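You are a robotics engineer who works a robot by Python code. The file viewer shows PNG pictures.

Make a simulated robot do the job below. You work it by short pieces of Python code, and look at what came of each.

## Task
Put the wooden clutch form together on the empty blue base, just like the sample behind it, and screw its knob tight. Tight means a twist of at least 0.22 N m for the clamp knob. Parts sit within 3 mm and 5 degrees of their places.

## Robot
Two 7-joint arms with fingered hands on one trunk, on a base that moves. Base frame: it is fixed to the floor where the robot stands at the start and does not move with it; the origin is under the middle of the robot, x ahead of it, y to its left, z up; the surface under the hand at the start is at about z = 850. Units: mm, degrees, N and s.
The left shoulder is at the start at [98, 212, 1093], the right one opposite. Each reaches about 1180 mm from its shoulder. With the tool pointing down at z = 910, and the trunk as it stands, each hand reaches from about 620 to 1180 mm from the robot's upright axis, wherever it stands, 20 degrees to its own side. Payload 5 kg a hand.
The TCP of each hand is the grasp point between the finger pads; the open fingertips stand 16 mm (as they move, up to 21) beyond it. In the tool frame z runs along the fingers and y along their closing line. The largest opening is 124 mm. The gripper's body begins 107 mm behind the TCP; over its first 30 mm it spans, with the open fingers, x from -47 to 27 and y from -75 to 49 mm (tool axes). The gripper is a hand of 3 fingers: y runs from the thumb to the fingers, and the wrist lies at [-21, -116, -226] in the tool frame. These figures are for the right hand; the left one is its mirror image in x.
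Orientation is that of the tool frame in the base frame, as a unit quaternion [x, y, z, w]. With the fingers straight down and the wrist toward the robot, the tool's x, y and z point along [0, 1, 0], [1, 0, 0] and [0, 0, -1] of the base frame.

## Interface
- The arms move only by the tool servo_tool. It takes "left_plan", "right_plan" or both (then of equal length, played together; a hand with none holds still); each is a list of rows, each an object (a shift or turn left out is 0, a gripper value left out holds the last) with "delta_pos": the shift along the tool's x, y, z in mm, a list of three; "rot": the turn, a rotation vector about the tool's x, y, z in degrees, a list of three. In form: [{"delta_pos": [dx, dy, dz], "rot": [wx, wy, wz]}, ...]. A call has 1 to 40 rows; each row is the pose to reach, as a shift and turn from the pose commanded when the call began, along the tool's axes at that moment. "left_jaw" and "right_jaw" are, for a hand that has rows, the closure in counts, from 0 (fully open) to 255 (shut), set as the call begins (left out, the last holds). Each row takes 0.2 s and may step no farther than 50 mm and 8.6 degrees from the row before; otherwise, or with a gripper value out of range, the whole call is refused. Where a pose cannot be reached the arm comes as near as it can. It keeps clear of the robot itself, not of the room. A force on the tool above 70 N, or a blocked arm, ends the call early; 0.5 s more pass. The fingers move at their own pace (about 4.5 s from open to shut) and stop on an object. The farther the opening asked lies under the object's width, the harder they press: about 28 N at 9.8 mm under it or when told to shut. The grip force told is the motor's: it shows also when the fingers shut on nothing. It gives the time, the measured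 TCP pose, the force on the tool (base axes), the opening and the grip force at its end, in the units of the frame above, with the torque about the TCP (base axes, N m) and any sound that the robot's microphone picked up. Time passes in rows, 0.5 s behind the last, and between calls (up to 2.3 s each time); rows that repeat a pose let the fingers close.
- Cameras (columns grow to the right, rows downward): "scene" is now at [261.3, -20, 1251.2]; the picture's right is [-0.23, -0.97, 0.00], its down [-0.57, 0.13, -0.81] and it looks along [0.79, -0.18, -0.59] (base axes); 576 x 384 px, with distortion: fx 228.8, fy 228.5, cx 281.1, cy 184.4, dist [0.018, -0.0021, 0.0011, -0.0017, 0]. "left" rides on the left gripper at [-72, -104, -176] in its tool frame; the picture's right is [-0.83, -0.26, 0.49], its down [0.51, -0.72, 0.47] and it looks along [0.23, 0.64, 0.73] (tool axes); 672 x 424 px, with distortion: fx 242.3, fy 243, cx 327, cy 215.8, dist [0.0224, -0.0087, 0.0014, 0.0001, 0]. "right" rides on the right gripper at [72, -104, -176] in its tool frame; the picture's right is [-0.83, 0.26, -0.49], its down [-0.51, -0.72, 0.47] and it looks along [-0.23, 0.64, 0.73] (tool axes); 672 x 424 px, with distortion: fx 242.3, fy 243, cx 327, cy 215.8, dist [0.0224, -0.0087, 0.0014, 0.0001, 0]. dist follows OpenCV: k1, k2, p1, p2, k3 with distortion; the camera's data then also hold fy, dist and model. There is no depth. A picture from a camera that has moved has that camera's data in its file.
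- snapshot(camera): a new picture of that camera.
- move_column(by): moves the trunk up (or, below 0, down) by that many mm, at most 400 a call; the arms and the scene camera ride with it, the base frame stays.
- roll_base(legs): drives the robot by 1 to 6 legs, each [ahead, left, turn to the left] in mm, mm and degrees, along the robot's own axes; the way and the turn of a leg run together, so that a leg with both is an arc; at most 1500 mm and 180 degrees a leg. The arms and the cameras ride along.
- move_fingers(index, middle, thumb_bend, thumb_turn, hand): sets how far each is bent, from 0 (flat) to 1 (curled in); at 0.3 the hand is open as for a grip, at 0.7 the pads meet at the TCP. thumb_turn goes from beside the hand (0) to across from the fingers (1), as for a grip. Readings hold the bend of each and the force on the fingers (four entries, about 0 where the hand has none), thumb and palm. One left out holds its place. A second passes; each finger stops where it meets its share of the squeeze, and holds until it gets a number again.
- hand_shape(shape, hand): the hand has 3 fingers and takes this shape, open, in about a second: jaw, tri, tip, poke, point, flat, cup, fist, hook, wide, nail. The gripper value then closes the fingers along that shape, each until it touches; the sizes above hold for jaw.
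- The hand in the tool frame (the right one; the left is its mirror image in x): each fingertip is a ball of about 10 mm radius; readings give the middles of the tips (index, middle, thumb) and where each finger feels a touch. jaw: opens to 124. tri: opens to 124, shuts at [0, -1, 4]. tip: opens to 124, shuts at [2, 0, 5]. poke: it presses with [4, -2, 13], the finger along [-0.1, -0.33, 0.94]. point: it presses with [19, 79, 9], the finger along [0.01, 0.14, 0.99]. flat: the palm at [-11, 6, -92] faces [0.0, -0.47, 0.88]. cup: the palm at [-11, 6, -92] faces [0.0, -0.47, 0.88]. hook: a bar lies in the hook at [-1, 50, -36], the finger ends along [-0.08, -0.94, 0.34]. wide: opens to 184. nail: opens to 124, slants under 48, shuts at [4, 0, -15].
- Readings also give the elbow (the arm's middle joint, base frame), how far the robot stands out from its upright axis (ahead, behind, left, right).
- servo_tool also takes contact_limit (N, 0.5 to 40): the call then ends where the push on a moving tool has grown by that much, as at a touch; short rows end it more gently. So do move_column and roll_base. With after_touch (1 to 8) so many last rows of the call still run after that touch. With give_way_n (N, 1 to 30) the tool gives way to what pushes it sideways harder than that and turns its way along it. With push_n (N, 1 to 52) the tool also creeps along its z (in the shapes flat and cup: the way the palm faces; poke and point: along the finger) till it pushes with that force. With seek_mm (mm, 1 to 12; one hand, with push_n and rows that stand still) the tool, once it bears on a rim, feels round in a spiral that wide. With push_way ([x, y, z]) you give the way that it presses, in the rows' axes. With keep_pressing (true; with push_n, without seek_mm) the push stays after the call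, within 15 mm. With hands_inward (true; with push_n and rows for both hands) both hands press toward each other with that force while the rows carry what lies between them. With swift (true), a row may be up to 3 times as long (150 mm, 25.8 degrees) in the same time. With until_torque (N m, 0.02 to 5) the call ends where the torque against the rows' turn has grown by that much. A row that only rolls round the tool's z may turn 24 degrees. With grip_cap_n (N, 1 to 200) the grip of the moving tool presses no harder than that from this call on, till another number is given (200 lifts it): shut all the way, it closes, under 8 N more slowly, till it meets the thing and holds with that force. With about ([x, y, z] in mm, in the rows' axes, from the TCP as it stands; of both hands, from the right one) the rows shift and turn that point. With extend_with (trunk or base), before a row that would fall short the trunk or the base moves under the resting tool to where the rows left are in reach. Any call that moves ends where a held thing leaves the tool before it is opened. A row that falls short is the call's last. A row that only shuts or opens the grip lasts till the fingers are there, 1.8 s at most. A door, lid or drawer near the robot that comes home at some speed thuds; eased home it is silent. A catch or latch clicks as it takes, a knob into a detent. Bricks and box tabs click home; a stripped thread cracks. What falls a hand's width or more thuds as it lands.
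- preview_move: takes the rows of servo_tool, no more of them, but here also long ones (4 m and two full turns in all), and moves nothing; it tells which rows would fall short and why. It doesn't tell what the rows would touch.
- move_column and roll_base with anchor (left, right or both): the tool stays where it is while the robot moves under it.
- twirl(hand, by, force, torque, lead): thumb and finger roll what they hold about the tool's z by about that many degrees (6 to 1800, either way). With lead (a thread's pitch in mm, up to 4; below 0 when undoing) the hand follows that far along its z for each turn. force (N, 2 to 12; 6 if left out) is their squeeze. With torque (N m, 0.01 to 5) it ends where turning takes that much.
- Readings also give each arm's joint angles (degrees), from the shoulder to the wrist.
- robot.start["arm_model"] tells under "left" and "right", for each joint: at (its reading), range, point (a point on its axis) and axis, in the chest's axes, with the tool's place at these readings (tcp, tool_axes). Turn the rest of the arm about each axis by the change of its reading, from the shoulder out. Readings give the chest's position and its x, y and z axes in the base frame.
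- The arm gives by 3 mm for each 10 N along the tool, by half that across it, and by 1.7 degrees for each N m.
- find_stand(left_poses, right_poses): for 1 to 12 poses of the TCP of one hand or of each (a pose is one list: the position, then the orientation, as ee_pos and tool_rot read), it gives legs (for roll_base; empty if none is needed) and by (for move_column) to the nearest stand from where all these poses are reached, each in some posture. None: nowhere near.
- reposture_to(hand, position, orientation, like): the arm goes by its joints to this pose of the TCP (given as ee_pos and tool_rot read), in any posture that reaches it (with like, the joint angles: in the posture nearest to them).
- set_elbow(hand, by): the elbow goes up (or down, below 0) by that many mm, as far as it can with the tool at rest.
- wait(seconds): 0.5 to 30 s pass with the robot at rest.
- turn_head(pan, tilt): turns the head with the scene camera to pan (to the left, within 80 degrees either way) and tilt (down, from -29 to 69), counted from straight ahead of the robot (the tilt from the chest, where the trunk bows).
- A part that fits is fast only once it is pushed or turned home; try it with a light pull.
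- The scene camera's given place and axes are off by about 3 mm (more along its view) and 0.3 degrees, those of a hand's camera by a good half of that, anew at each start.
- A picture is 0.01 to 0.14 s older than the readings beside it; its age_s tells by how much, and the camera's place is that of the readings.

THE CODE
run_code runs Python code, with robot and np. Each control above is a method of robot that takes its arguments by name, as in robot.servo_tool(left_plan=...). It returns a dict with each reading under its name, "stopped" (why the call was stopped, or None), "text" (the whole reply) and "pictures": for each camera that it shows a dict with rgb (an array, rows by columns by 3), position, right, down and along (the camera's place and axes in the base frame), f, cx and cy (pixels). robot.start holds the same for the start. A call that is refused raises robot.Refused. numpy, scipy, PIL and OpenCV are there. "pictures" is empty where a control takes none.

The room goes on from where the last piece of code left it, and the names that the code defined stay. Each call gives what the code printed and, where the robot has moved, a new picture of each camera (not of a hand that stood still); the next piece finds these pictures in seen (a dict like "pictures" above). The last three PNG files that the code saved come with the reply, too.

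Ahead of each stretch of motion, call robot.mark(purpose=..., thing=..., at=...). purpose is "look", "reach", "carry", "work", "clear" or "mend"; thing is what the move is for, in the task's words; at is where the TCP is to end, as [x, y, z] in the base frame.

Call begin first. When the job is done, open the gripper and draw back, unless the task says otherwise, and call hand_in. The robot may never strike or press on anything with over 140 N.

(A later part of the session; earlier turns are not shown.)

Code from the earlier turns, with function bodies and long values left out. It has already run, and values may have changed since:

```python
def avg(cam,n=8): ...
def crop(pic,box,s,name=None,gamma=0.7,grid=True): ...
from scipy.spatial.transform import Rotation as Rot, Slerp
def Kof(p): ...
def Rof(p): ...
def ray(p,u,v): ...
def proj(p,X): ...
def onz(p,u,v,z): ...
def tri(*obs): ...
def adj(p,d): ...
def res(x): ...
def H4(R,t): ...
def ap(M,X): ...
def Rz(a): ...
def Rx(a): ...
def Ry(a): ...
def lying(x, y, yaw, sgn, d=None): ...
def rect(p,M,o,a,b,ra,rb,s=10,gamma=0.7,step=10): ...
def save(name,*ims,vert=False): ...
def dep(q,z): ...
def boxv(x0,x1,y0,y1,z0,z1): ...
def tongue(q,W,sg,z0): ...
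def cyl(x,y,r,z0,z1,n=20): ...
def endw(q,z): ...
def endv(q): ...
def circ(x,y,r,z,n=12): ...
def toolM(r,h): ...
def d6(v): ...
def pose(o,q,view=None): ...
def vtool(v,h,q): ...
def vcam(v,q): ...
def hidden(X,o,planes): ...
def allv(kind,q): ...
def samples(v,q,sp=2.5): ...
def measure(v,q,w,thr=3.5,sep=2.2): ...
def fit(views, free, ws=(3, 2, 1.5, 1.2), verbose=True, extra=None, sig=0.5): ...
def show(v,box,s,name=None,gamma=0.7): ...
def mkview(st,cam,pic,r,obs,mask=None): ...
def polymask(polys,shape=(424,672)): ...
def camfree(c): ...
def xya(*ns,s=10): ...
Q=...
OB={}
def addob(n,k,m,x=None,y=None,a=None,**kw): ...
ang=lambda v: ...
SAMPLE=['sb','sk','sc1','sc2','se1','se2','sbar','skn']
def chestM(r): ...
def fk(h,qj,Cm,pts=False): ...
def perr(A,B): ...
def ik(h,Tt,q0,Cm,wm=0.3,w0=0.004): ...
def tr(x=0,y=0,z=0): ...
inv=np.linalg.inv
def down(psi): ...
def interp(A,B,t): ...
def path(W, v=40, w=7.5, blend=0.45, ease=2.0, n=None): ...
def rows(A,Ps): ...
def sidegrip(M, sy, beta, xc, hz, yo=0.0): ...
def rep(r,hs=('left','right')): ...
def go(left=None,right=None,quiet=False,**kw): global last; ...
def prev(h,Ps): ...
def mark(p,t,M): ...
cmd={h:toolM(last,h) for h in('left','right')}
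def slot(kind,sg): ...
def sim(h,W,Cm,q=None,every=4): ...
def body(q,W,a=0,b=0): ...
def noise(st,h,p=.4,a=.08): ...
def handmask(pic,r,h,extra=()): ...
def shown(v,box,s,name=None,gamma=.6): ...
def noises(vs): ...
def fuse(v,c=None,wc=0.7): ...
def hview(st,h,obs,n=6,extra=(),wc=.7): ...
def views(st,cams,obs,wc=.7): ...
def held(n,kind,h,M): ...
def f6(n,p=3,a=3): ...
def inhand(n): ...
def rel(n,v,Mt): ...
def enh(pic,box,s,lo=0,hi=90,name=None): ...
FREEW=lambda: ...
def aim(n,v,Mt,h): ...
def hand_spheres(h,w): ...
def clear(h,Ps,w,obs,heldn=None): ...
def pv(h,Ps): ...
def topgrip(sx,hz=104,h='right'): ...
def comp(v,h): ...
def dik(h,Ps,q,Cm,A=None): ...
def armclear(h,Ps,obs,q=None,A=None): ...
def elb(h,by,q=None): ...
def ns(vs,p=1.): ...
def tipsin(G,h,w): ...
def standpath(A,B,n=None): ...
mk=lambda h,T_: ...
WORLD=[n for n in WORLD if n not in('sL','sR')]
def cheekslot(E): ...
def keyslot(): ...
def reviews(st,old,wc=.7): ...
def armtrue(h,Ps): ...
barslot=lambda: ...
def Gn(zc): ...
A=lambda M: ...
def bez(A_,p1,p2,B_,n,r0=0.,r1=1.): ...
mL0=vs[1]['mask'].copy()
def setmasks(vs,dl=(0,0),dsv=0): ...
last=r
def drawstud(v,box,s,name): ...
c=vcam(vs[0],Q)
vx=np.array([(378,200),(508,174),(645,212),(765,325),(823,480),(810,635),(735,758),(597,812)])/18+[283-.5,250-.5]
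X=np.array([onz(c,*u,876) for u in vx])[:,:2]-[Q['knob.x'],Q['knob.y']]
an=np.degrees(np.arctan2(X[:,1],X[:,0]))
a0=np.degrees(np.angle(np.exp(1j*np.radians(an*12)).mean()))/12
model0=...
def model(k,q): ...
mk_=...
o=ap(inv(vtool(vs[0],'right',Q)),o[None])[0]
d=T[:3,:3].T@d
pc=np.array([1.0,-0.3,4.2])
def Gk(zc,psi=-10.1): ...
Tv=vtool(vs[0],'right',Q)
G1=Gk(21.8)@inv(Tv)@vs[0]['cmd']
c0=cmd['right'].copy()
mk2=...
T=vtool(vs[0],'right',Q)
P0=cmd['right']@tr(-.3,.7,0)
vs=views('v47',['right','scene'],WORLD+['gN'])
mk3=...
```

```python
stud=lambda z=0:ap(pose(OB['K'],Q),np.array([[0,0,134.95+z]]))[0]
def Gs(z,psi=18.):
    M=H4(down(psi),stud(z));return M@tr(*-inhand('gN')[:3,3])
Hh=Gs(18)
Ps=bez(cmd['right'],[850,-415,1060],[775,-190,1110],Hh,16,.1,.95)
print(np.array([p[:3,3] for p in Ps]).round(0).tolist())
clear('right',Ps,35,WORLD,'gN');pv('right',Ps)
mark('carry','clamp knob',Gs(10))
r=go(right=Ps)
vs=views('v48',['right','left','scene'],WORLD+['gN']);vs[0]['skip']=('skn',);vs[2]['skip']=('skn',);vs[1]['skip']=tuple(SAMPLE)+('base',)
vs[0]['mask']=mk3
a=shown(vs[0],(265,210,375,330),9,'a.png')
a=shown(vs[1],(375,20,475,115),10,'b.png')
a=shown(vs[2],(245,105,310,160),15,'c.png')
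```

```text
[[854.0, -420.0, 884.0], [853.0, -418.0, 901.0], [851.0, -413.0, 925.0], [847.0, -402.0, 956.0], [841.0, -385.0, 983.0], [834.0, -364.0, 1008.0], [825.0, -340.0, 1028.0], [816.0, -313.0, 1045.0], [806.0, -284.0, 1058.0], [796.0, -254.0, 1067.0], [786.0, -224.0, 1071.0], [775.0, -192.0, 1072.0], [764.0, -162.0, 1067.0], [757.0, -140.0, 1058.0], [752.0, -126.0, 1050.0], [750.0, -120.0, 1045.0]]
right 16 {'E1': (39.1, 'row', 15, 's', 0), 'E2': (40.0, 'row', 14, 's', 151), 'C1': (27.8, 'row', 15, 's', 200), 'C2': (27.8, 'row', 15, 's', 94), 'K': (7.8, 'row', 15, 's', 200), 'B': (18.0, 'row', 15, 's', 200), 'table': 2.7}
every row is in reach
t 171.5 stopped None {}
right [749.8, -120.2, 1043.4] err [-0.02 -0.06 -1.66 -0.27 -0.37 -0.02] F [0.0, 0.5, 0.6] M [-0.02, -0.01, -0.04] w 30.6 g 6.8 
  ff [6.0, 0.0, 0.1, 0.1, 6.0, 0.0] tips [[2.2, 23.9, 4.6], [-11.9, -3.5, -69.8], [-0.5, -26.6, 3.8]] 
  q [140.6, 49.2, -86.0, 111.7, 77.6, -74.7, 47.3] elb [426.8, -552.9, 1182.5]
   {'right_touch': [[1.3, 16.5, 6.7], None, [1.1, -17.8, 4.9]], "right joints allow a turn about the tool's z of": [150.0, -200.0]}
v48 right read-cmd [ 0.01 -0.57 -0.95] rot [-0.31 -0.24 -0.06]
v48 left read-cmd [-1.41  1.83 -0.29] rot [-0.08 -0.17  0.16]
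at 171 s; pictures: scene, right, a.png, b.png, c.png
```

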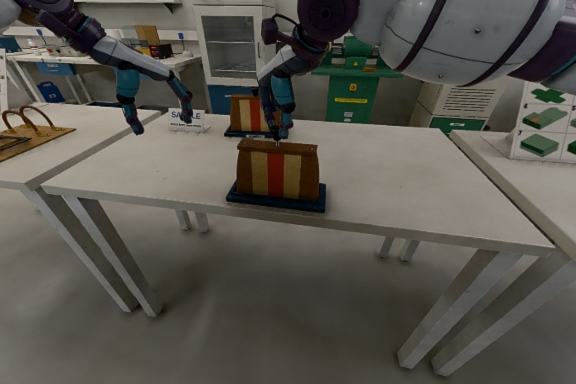

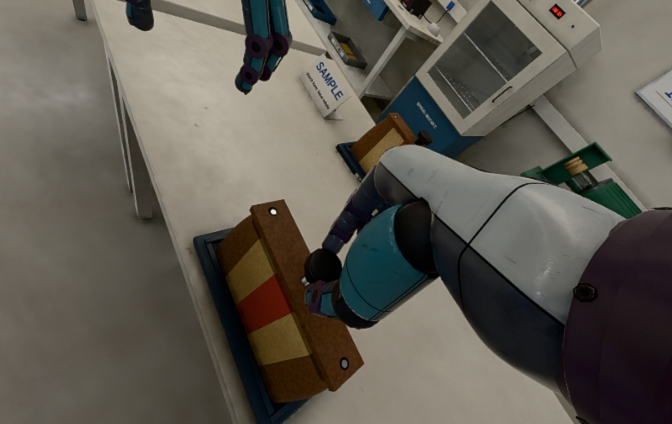

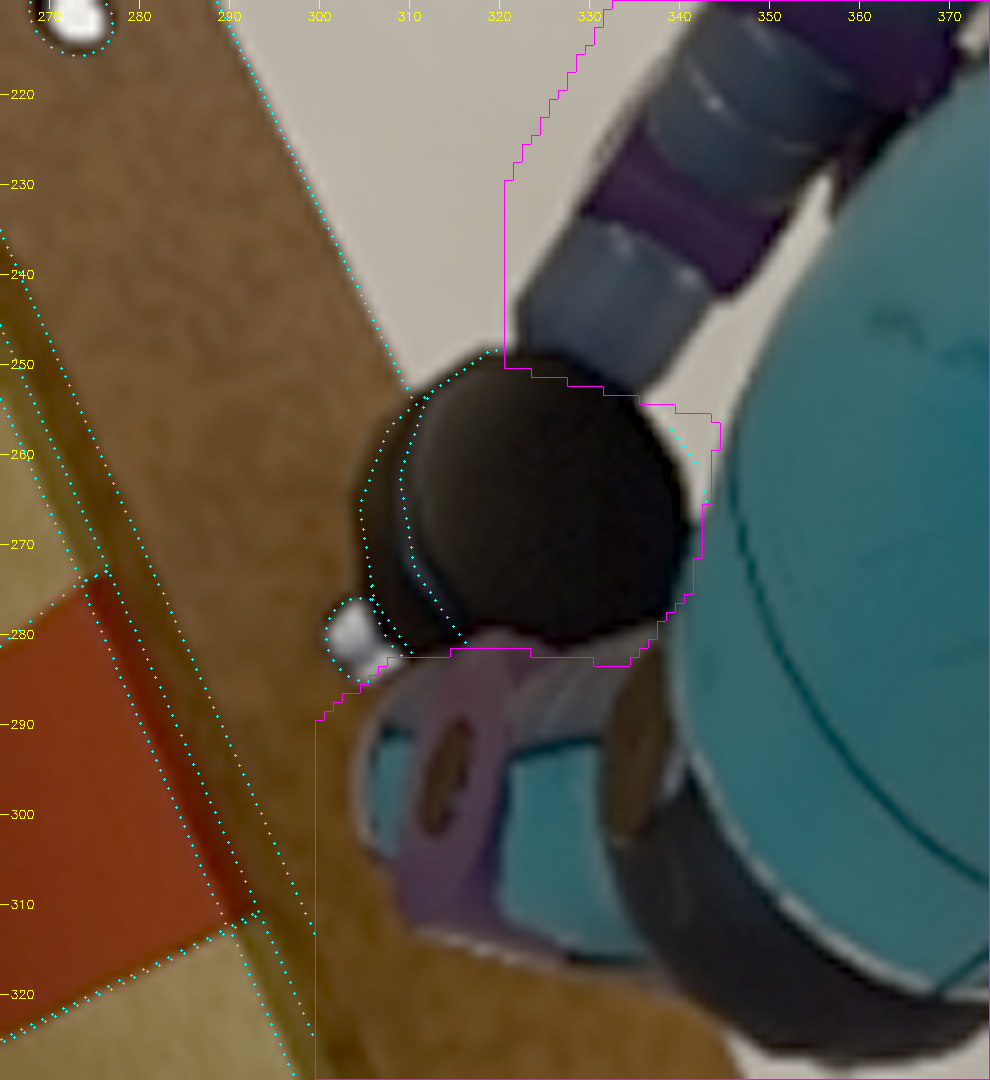

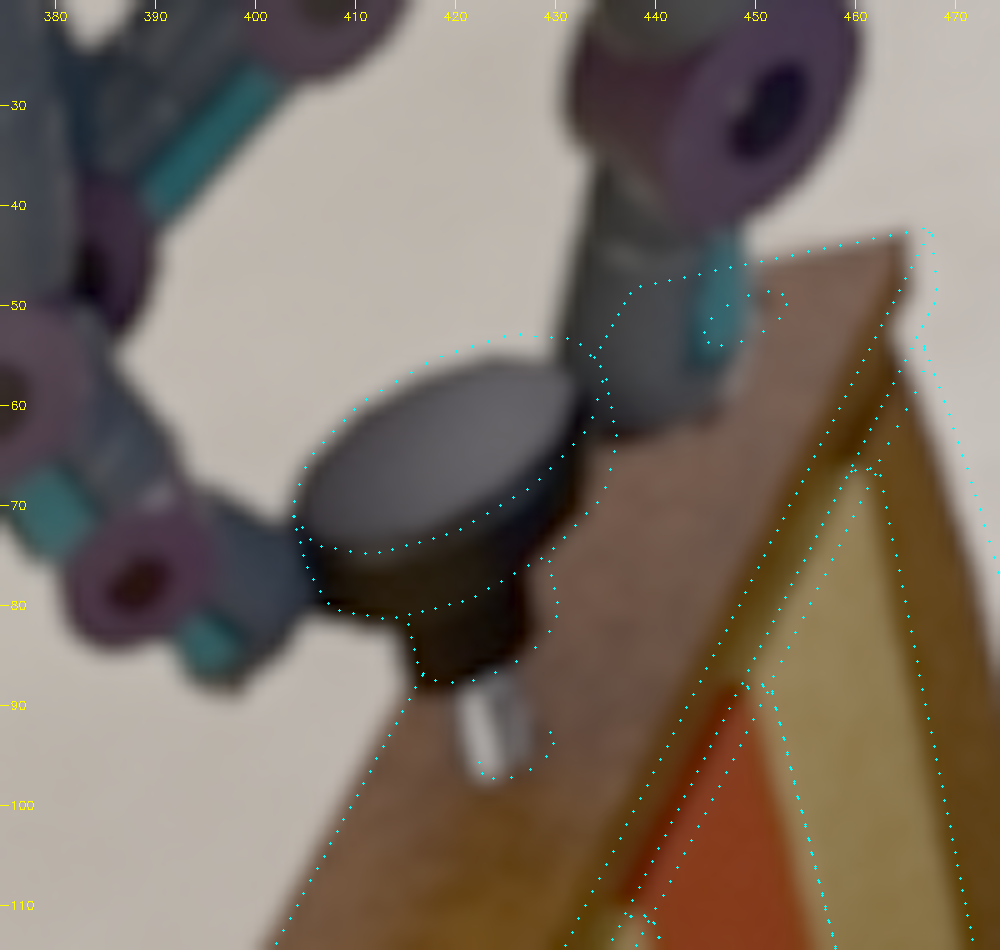

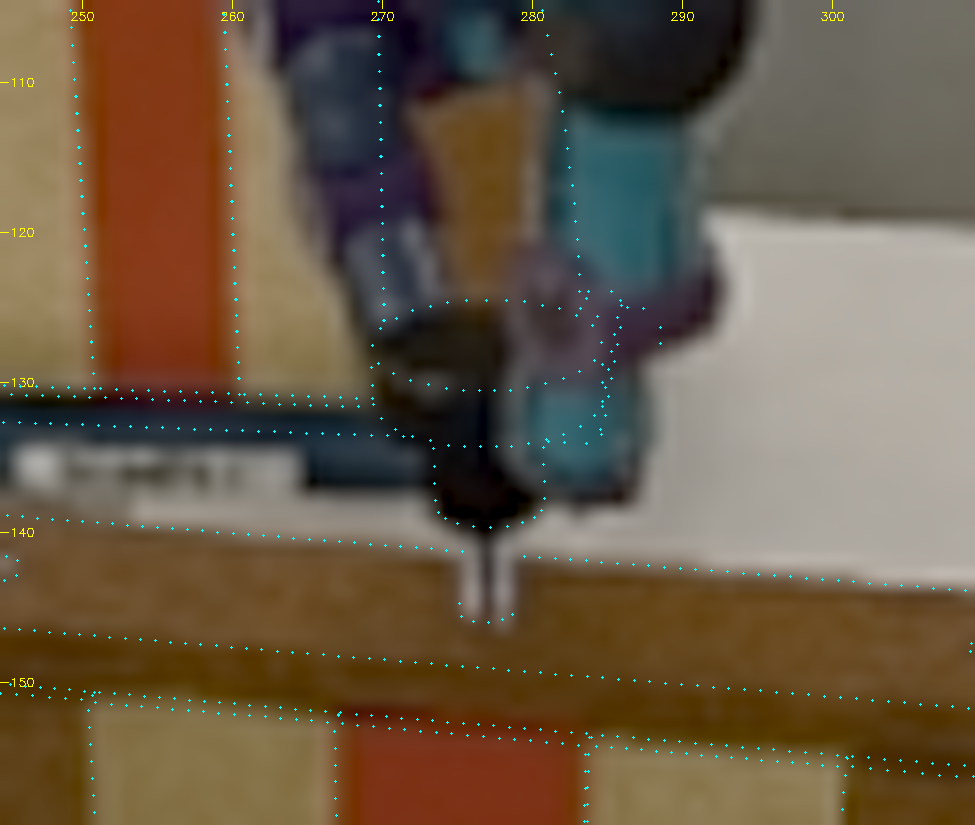

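```python
def kmasks(vs,dl=(0,0),dsv=0):
    o=np.array(dl)
    vs[0]['mask']=mk3|polymask([[(298,274),(298,290),(312,290),(310,274)]])
    vs[1]['mask']=mL0|polymask([(np.array([(330,-30),(330,95),(402,92),(408,82),(405,66),(412,-30)])+o).tolist(),(np.array([(426,-30),(428,54),(433,66),(450,64),(465,30),(480,-30)])+o).tolist(),(np.array([(419,84),(419,100),(431,100),(429,84)])+[0,o[1]]).tolist()])
    vs[2]['mask']=polymask([(np.array([(255,-20),(262,118),(267,128),(277,125),(278,136),(282,141),(296,138),(310,-20)])+[0,dsv]).tolist()],shape=(384,576))
    vs[0]['skip']=('skn',);vs[2]['skip']=('skn',);vs[1]['skip']=tuple(SAMPLE)+('base',)
    for i in range(6): Q['%s.l%d'%(vs[0]['st'],i)]=Q['v44.l%d'%i]
def krel(v):
    M=pose(OB['gN'],Q,v);d=M[:3,3]-stud(0);print('knob bottom vs stud (base axes)',d.round(2),'axis tilt deg',np.degrees(M[:2,2]).round(2),'in hand',inhand('gN')[:3,3].round(2),np.degrees(inhand('gN')[:2,2]).round(1));return M
kmasks(vs)
Q['gN.5']=-8
fr=f6('gN',2,5);fr['gN.5']=(-8,10)
fit(vs,{**fr,**ns(vs,1.)})
M=krel(vs[0])
a=shown(vs[0],(285,235,355,300),14,'a.png')
a=shown(vs[1],(390,45,450,105),16,'b.png')
a=shown(vs[2],(260,115,295,152),22,'c.png')
```

```text
{'v48r:base': (123, 0.54), 'v48r:sb': (15, 0.16), 'v48r:sc2': (9, 0.07), 'v48r:se2': (21, 0.04), 'v48r:sbar': (32, 0.09), 'v48r:E1': (18, 0.28), 'v48r:E2': (22, 0.38), 'v48r:C1': (33, 0.13), 'v48r:C2': (53, 0.11), 'v48r:K': (53, 0.14), 'v48r:B': (211, 0.12), 'v48r:gN': (24, 0.15), 'v48l:E1': (22, 0.08), 'v48l:E2': (17, 0.11), 'v48l:C1': (32, 0.12), 'v48l:C2': (49, 0.05), 'v48l:K': (51, 0.08), 'v48l:B': (98, 0.13), 'v48l:gN': (23, 0.15), 'v48s:base': (48, 0.09), 'v48s:sb': (14, 0.16), 'v48s:sk': (24, 0.07), 'v48s:sc1': (11, 0.08), 'v48s:sc2': (24, 0.09), 'v48s:se2': (18, 0.1), 'v48s:sbar': (22, 0.12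), 'v48s:E1': (15, 0.16), 'v48s:E2': (11, 0.3), 'v48s:C1': (19, 0.16), 'v48s:C2': (36, 0.07), 'v48s:K': (36, 0.18), 'v48s:B': (80, 0.14), 'v48s:gN': (8, 0.13)}
gN.0 1.17~0.20; gN.1 0.35~0.30; gN.2 0.83~0.32; gN.3 0.40~1.04; gN.4 -0.96~0.90; gN.5 -1.90~2.85; v48.r0 -0.16~0.11; v48.r1 0.08~0.07; v48.r2 1.04~0.15; v48.r3 -0.03~0.03; v48.r4 0.06~0.05; v48.r5 0.01~0.02; v48.l0 -0.71~0.26; v48.l1 -1.45~0.56; v48.l2 0.29~0.49; v48.l3 0.06~0.09; v48.l4 -0.02~0.07; v48.l5 0.15~0.06; v48.s0 0.06~0.41; v48.s1 0.18~0.42; v48.s2 0.10~0.50; v48.s3 -0.01~0.04; v48.s4 -0.01~0.04; v48.s5 0.01~0.06
knob bottom vs stud (base axes) [ 0.18  0.3  15.84] axis tilt deg [-0.05  1.55] in hand [ 1.3  -0.12 27.09] [1.2 0.6]
at 171 s; pictures: a.png, b.png, c.png
```

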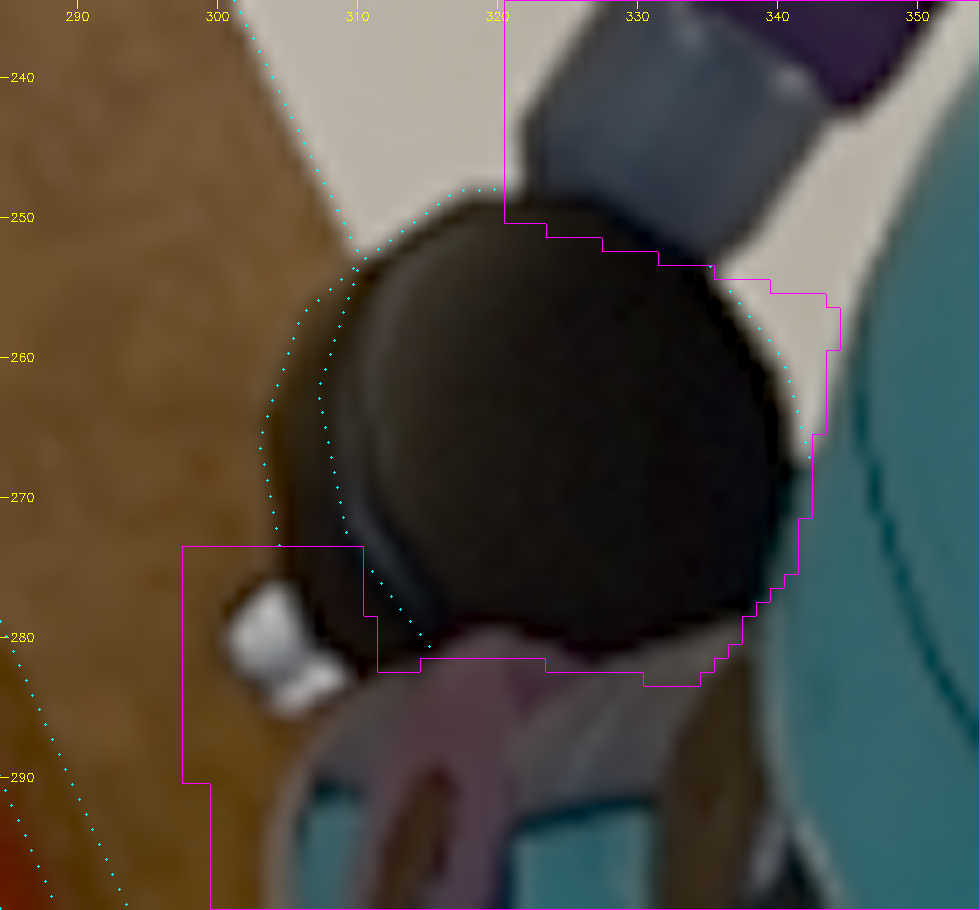

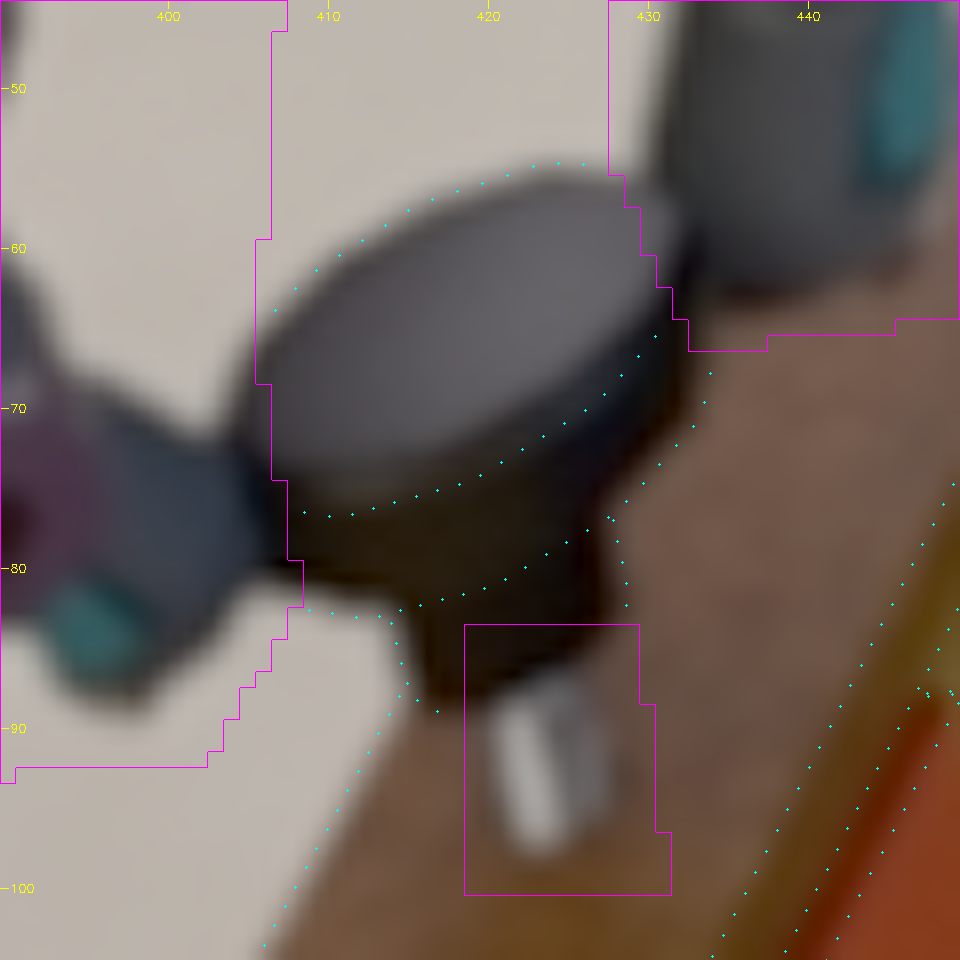

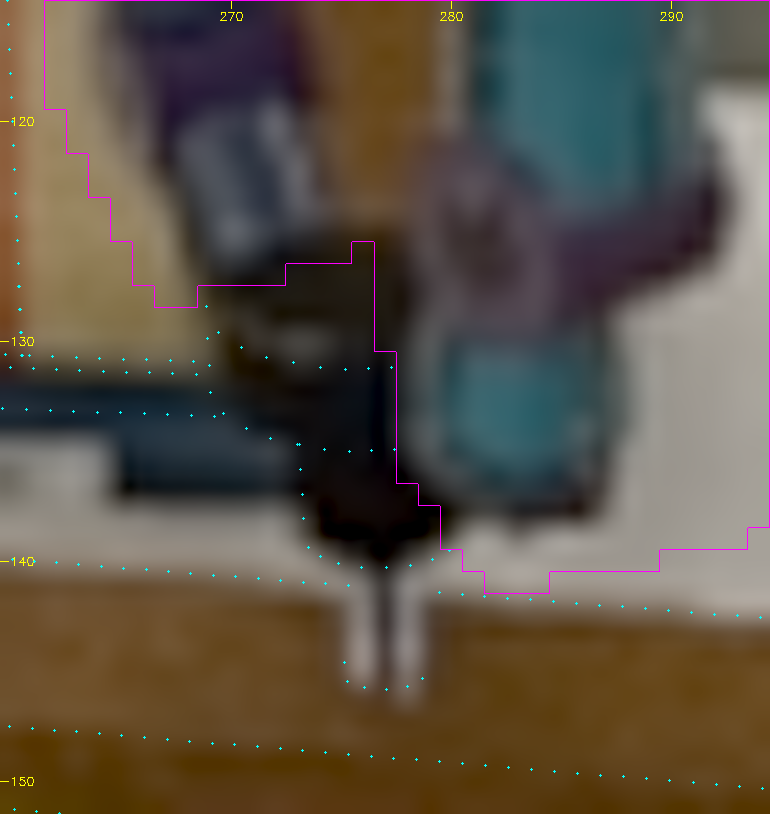

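```python
d=M[:3,3]-stud(0);c0=cmd['right'].copy()
Rc=H4(Rx(.6),[0,0,0]);b=M[:3,3]
P1=tr(-d[0],-d[1],0)@tr(*b)@Rc@tr(*-b)@c0
r=go(right=[tr(0,0,z-d[2])@P1 for z in (14,12.3,11,9.8,8.5,7,5.5,4)],contact_limit=2.5)
def kview(st,dl,dsv,pics=True):
    global vs
    vs=views(st,['right','left','scene'],WORLD+['gN']);kmasks(vs,dl,dsv)
    fr={k:(Q[k],s) for k,s in f6('gN',2,5).items()};fr['gN.3']=(0,4);fr['gN.4']=(0,4);fr['gN.5']=(Q['gN.5'],10)
    fit(vs,{**fr,**ns(vs,1.)},verbose=False)
    M=krel(vs[0])
    if pics:
        shown(vs[0],(285,225,365,315),11,'a.png');shown(vs[1],(385,45,460,115),14,'b.png');shown(vs[2],(255,115,300,158),20,'c.png')
    return M
M=kview('v49',(1,5),2)
```

```text
t 174.1 stopped stopped in row 8 (right hand): the force on the tool changed by as much as was asked; the commanded pose now lies on the row's line, as far along as the tool got {}
right [750.7, -121.6, 1032.8] err [0. 0. 0. 0. 0. 0.] F [0.6, -0.7, 0.2] M [0.02, 0.02, 0.02] w 30.6 g 6.7 
  ff [6.3, 0.0, 0.1, 0.0, 5.9, 0.0] tips [[2.6, 24.6, 5.4], [-11.9, -3.5, -69.8], [-0.5, -26.6, 3.8]] 
  q [139.5, 49.7, -86.0, 112.3, 76.7, -73.7, 47.7] elb [423.9, -551.4, 1175.3]
   {'right_touch': [[1.0, 16.2, 6.8], None, [0.3, -17.3, 5.2]], "right joints allow a turn about the tool's z of": [150.0, -200.0], 'stopped in row 8 (right hand)': "the force on the tool changed by as much as was asked; the commanded pose now lies on the row's line, as far along as the tool got"}
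v49 right read-cmd [-0.08  0.41  0.18] rot [ 0.01  0.16 -0.02]
v49 left read-cmd [-1.8   1.64 -0.19] rot [-0.07 -0.17  0.15]
knob bottom vs stud (base axes) [-0.12  0.13  5.13] axis tilt deg [0.4  0.38] in hand [ 1.72  0.14 26.86] [0.4 0.9]
at 174 s; pictures: scene, right, a.png, b.png, c.png
```

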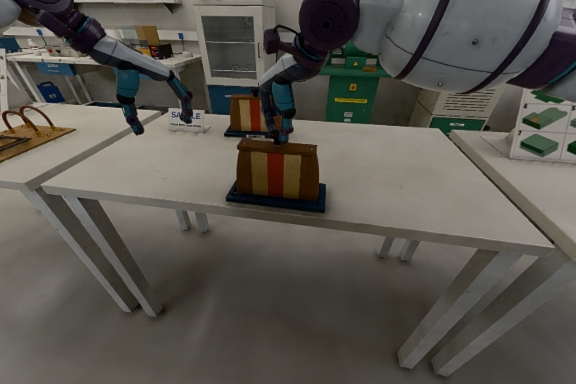

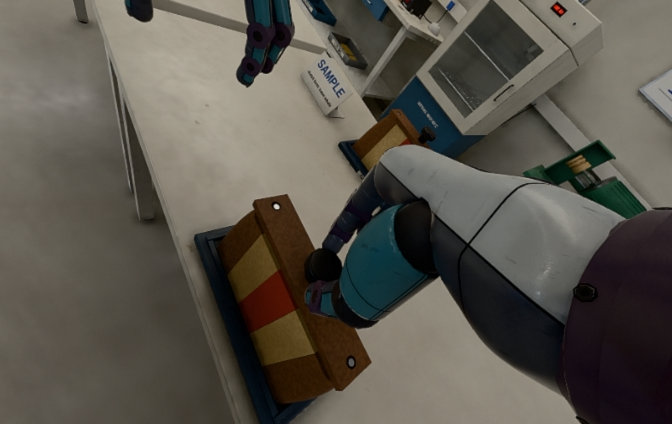

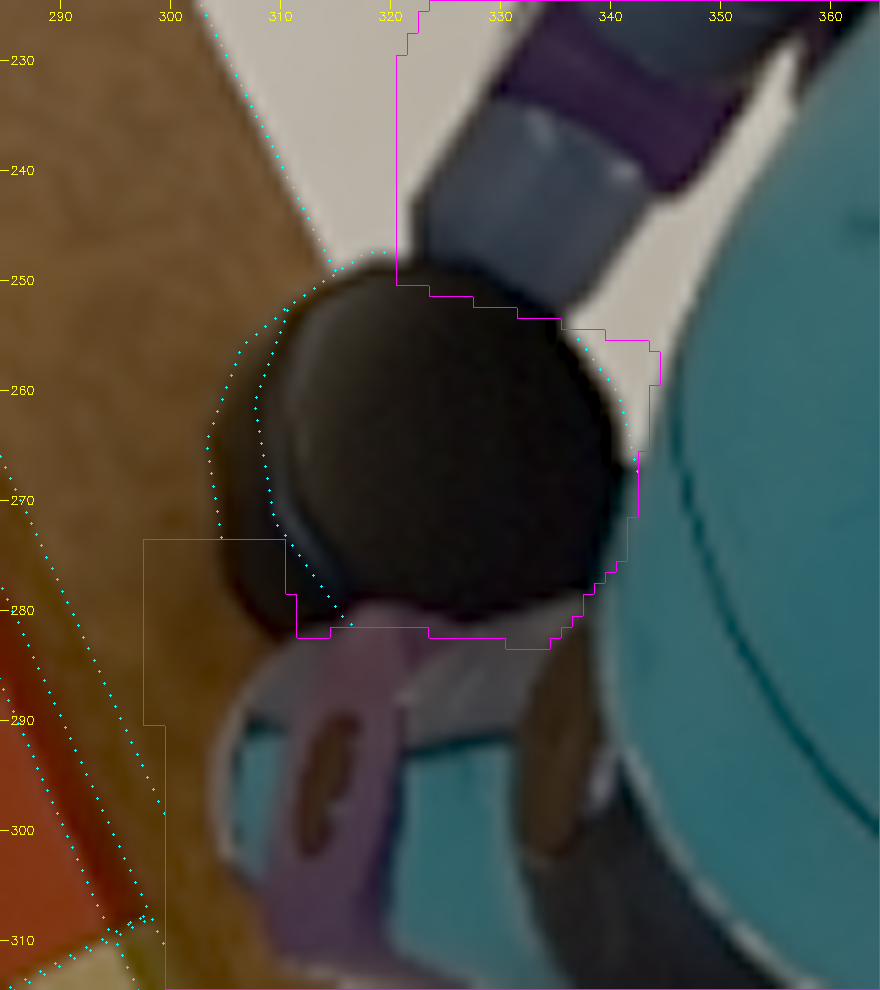

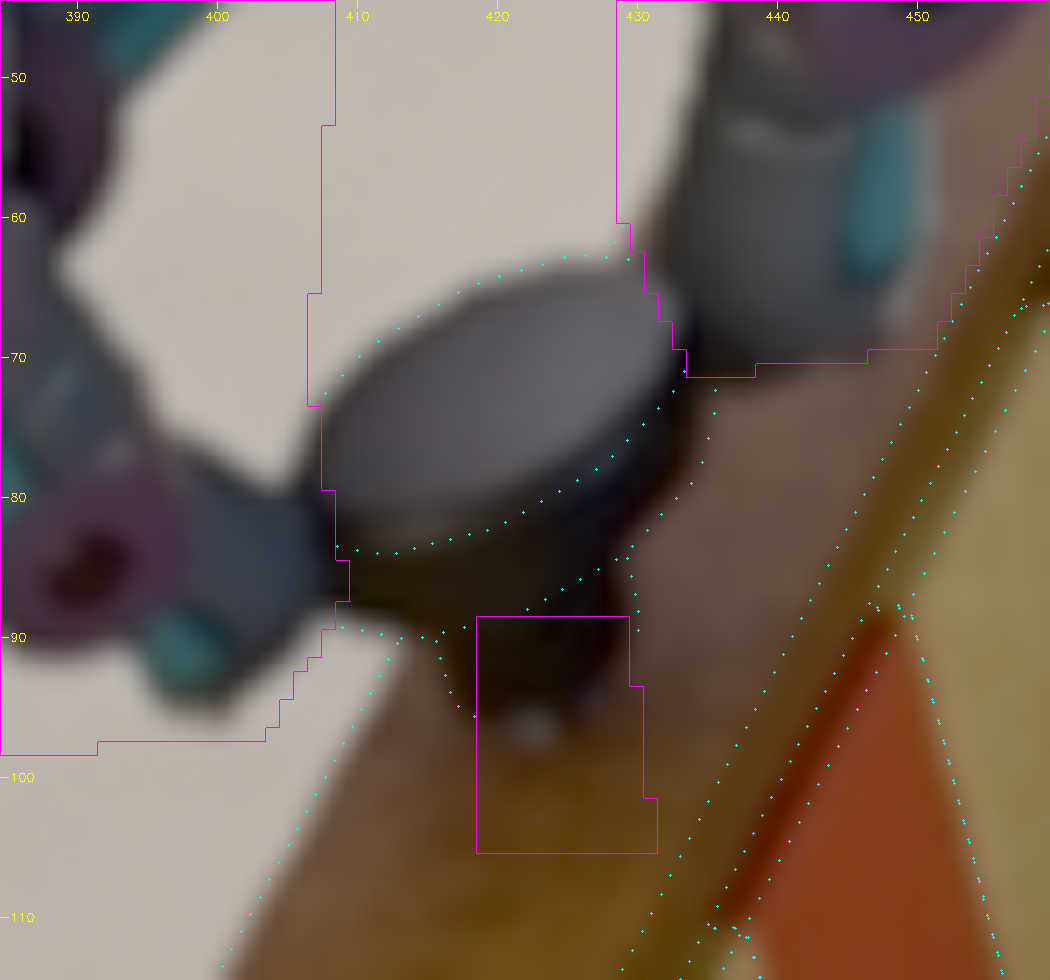

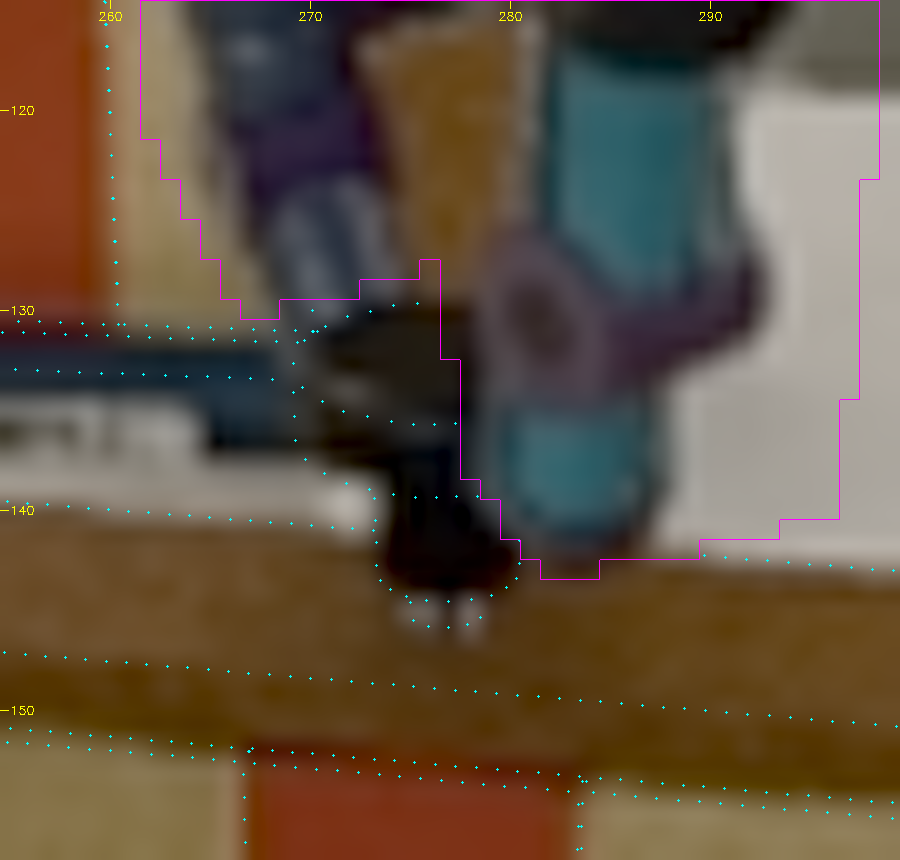

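```python
mark('work','clamp knob',tr(0,0,-5)@cmd['right'])
def sync(h='right'):
    cmd[h]=H4(Rot.from_quat(last[h+'_tool_rot']).as_matrix(),last[h+'_ee_pos'])
cpre=cmd['right'].copy()
r=robot.twirl(hand='right',by=360,force=6,torque=0.1,lead=1.25);last=r
print('\n'.join(l for l in r['text'].split('\n') if not l.startswith('left')))
sync()
M=kview('v50',(1,6),2)
```

```text
time: 194.6
right_ee_pos: [749.2, -121.7, 1032.9]
right_tool_rot: [0.588, 0.809, 0.004, 0.002]
right_wrist_force: [-0.2, -0.2, 0.5]
right_wrist_torque: [-0.01, -0.01, 0.01]
right_grip_width: 31.3
right_gripper_force: 0.1
right_shape: tip
right_bend: [0.59, 0.95, 0.63, 1.0]
right_finger forces: [0.1, 0.1, 0.0, 0.0, 0.0, 0.0]
right_fingertips: [[10.8, 27.0, 4.9], [-13.4, -4.3, -60.5], [-9.5, -26.5, 3.7]]
right_joint angles: [139.4, 49.8, -86.0, 112.4, 76.6, -73.7, 47.8]
right_elbow: [424.9, -555.7, 1174.8]
trunk travel left (down, up): [-281.0, 282.0]
robot x, y, heading: [-0.7, -0.2, 0.2]
stands out: [894.0, 296.0, 602.0, 634.0]
chest position: [80.7, 0.6, 1103.6]
chest axes: [[0.8104, 0.0, -0.5858], [0.0, 1.0, 0.0], [0.5858, 0.0, 0.8104]]
head pan, tilt: [-13.2, 36.0]
fingers rolled: 359.0
strokes: 10
v50 right read-cmd [ 0.22  0.34 -0.34] rot [-0.01  0.14 -0.11]
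v50 left read-cmd [-1.8   1.68 -0.14] rot [-0.08 -0.17  0.15]
knob bottom vs stud (base axes) [-0.22 -0.38  2.9 ] axis tilt deg [0.26 0.92] in hand [ 1.57  0.07 27.92] [1. 1.]
at 195 s; pictures: scene, right, a.png, b.png, c.png
```

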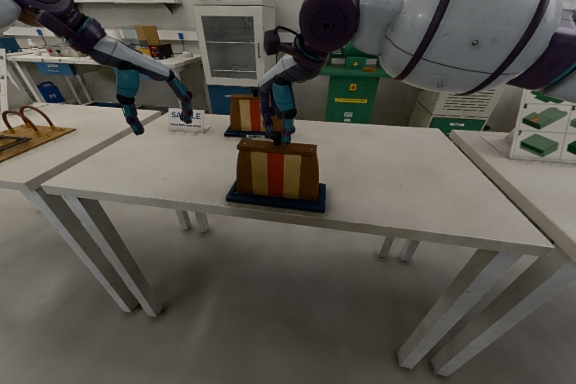

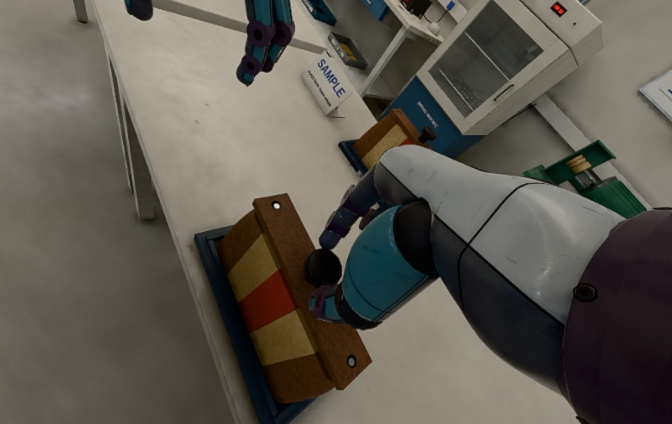

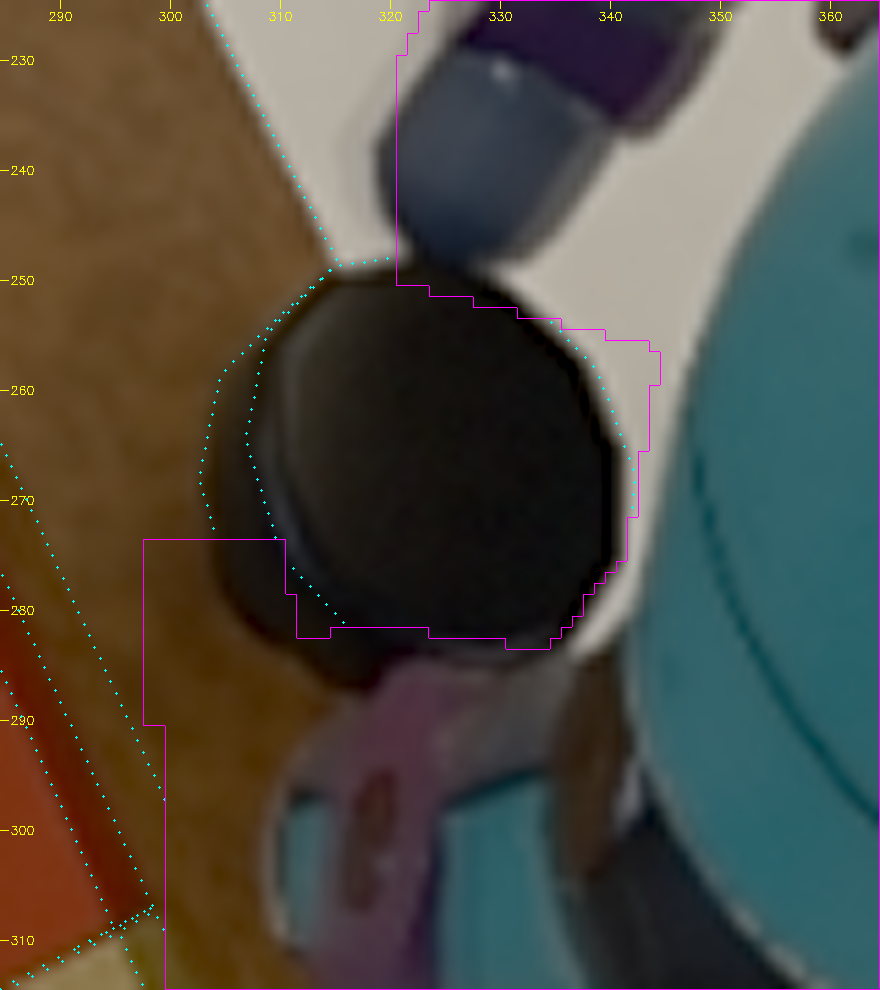

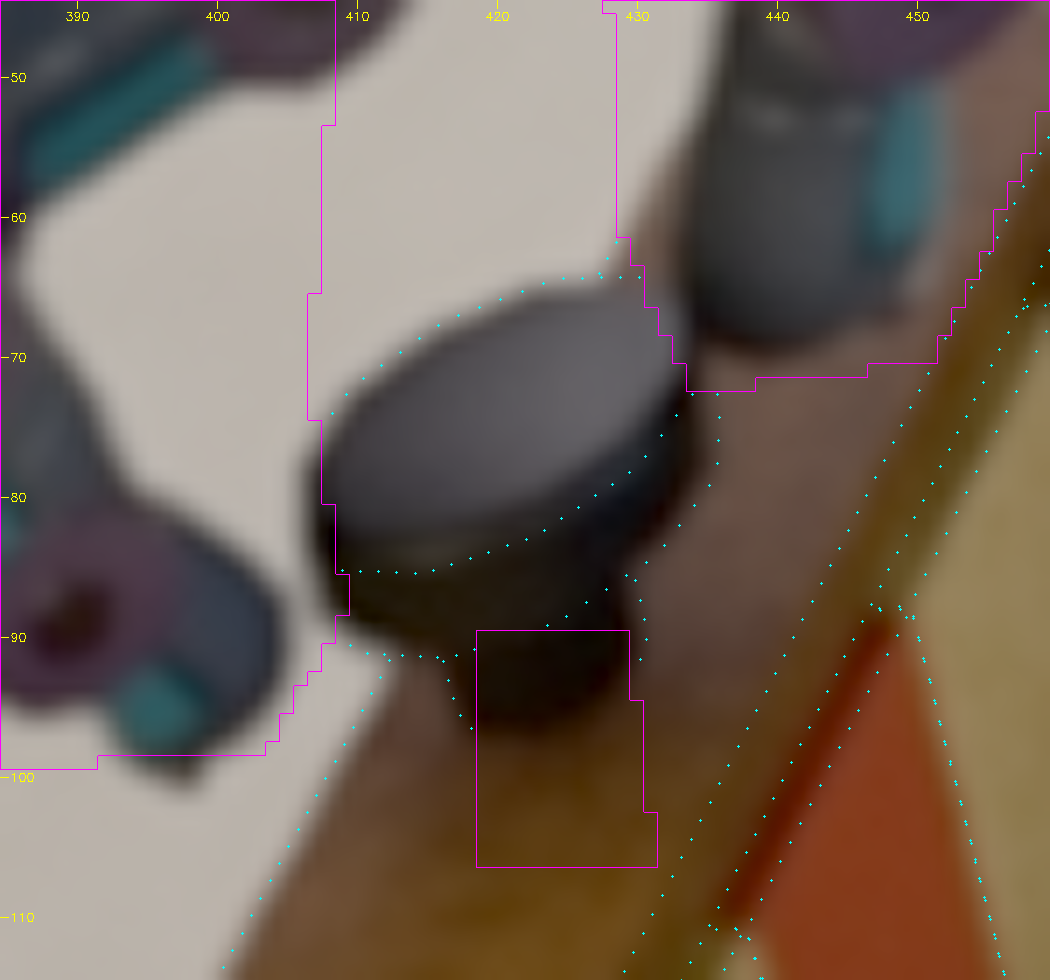

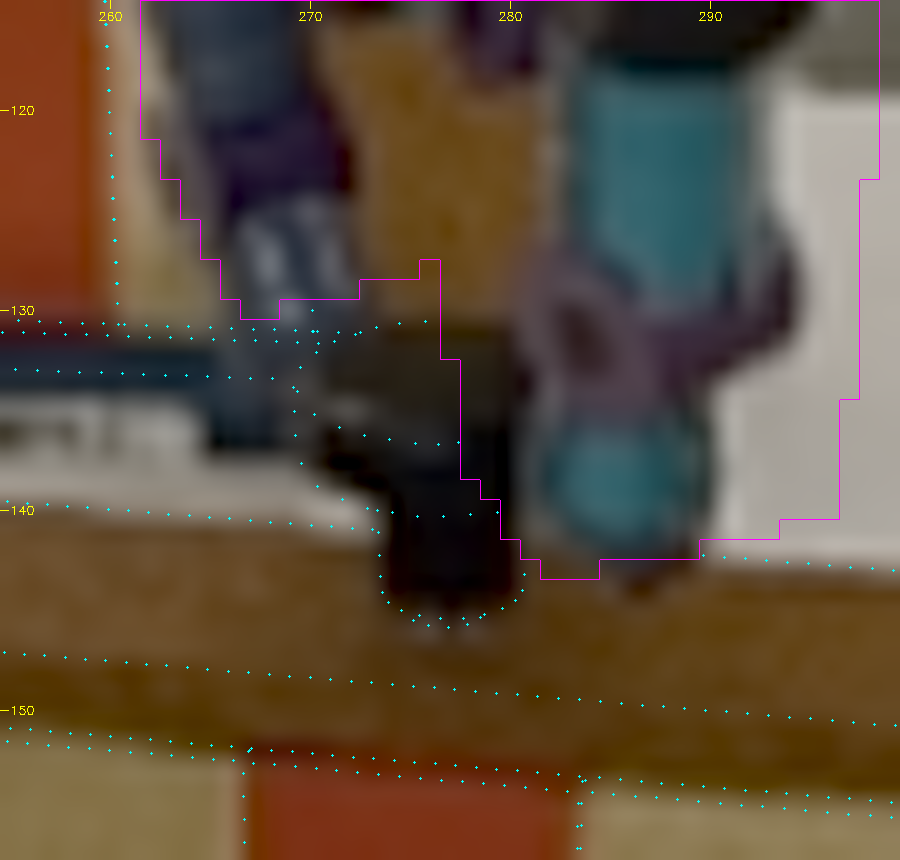

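```python
r=robot.twirl(hand='right',by=800,force=7,torque=0.1,lead=2.5);last=r
print('\n'.join(l for l in r['text'].split('\n') if not l.startswith('left')))
sync()
M=kview('v51',(2,8),3)
```

```text
time: 229.1
right_ee_pos: [750.0, -121.4, 1028.5]
right_tool_rot: [0.588, 0.809, 0.004, 0.002]
right_wrist_force: [-0.6, -0.4, -0.8]
right_mean force: [0.34, -0.13, 0.04]
right_wrist_torque: [-0.01, -0.05, 0.0]
right_grip_width: 35.5
right_gripper_force: 0.1
right_shape: tip
right_bend: [0.56, 0.95, 0.58, 1.0]
right_finger forces: [0.0, 0.1, 0.0, 0.0, 0.0, 0.0]
right_fingertips: [[1.0, 29.3, 5.9], [-12.4, -3.4, -60.9], [-1.0, -30.0, 2.7]]
right_joint angles: [139.0, 49.8, -86.1, 112.6, 76.2, -73.5, 47.9]
right_elbow: [425.9, -553.8, 1174.1]
trunk travel left (down, up): [-281.0, 282.0]
robot x, y, heading: [-0.7, -0.2, 0.2]
stands out: [894.0, 296.0, 602.0, 634.0]
chest position: [80.7, 0.5, 1103.6]
chest axes: [[0.8104, 0.0001, -0.5858], [0.0, 1.0, 0.0001], [0.5858, -0.0001, 0.8104]]
head pan, tilt: [-13.2, 36.0]
fingers rolled: 630.0
strokes: 16
stopped: the twist at the wrist rose to the torque asked for
v51 right read-cmd [-0.45 -0.03 -0.73] rot [-0.02  0.18  0.03]
v51 left read-cmd [-1.8   1.49 -0.14] rot [-0.07 -0.17  0.15]
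knob bottom vs stud (base axes) [-0.46  0.42  0.44] axis tilt deg [1.   0.61] in hand [ 2.6   1.16 27.53] [0.6 1.5]
at 229 s; pictures: scene, right, a.png, b.png, c.png
```

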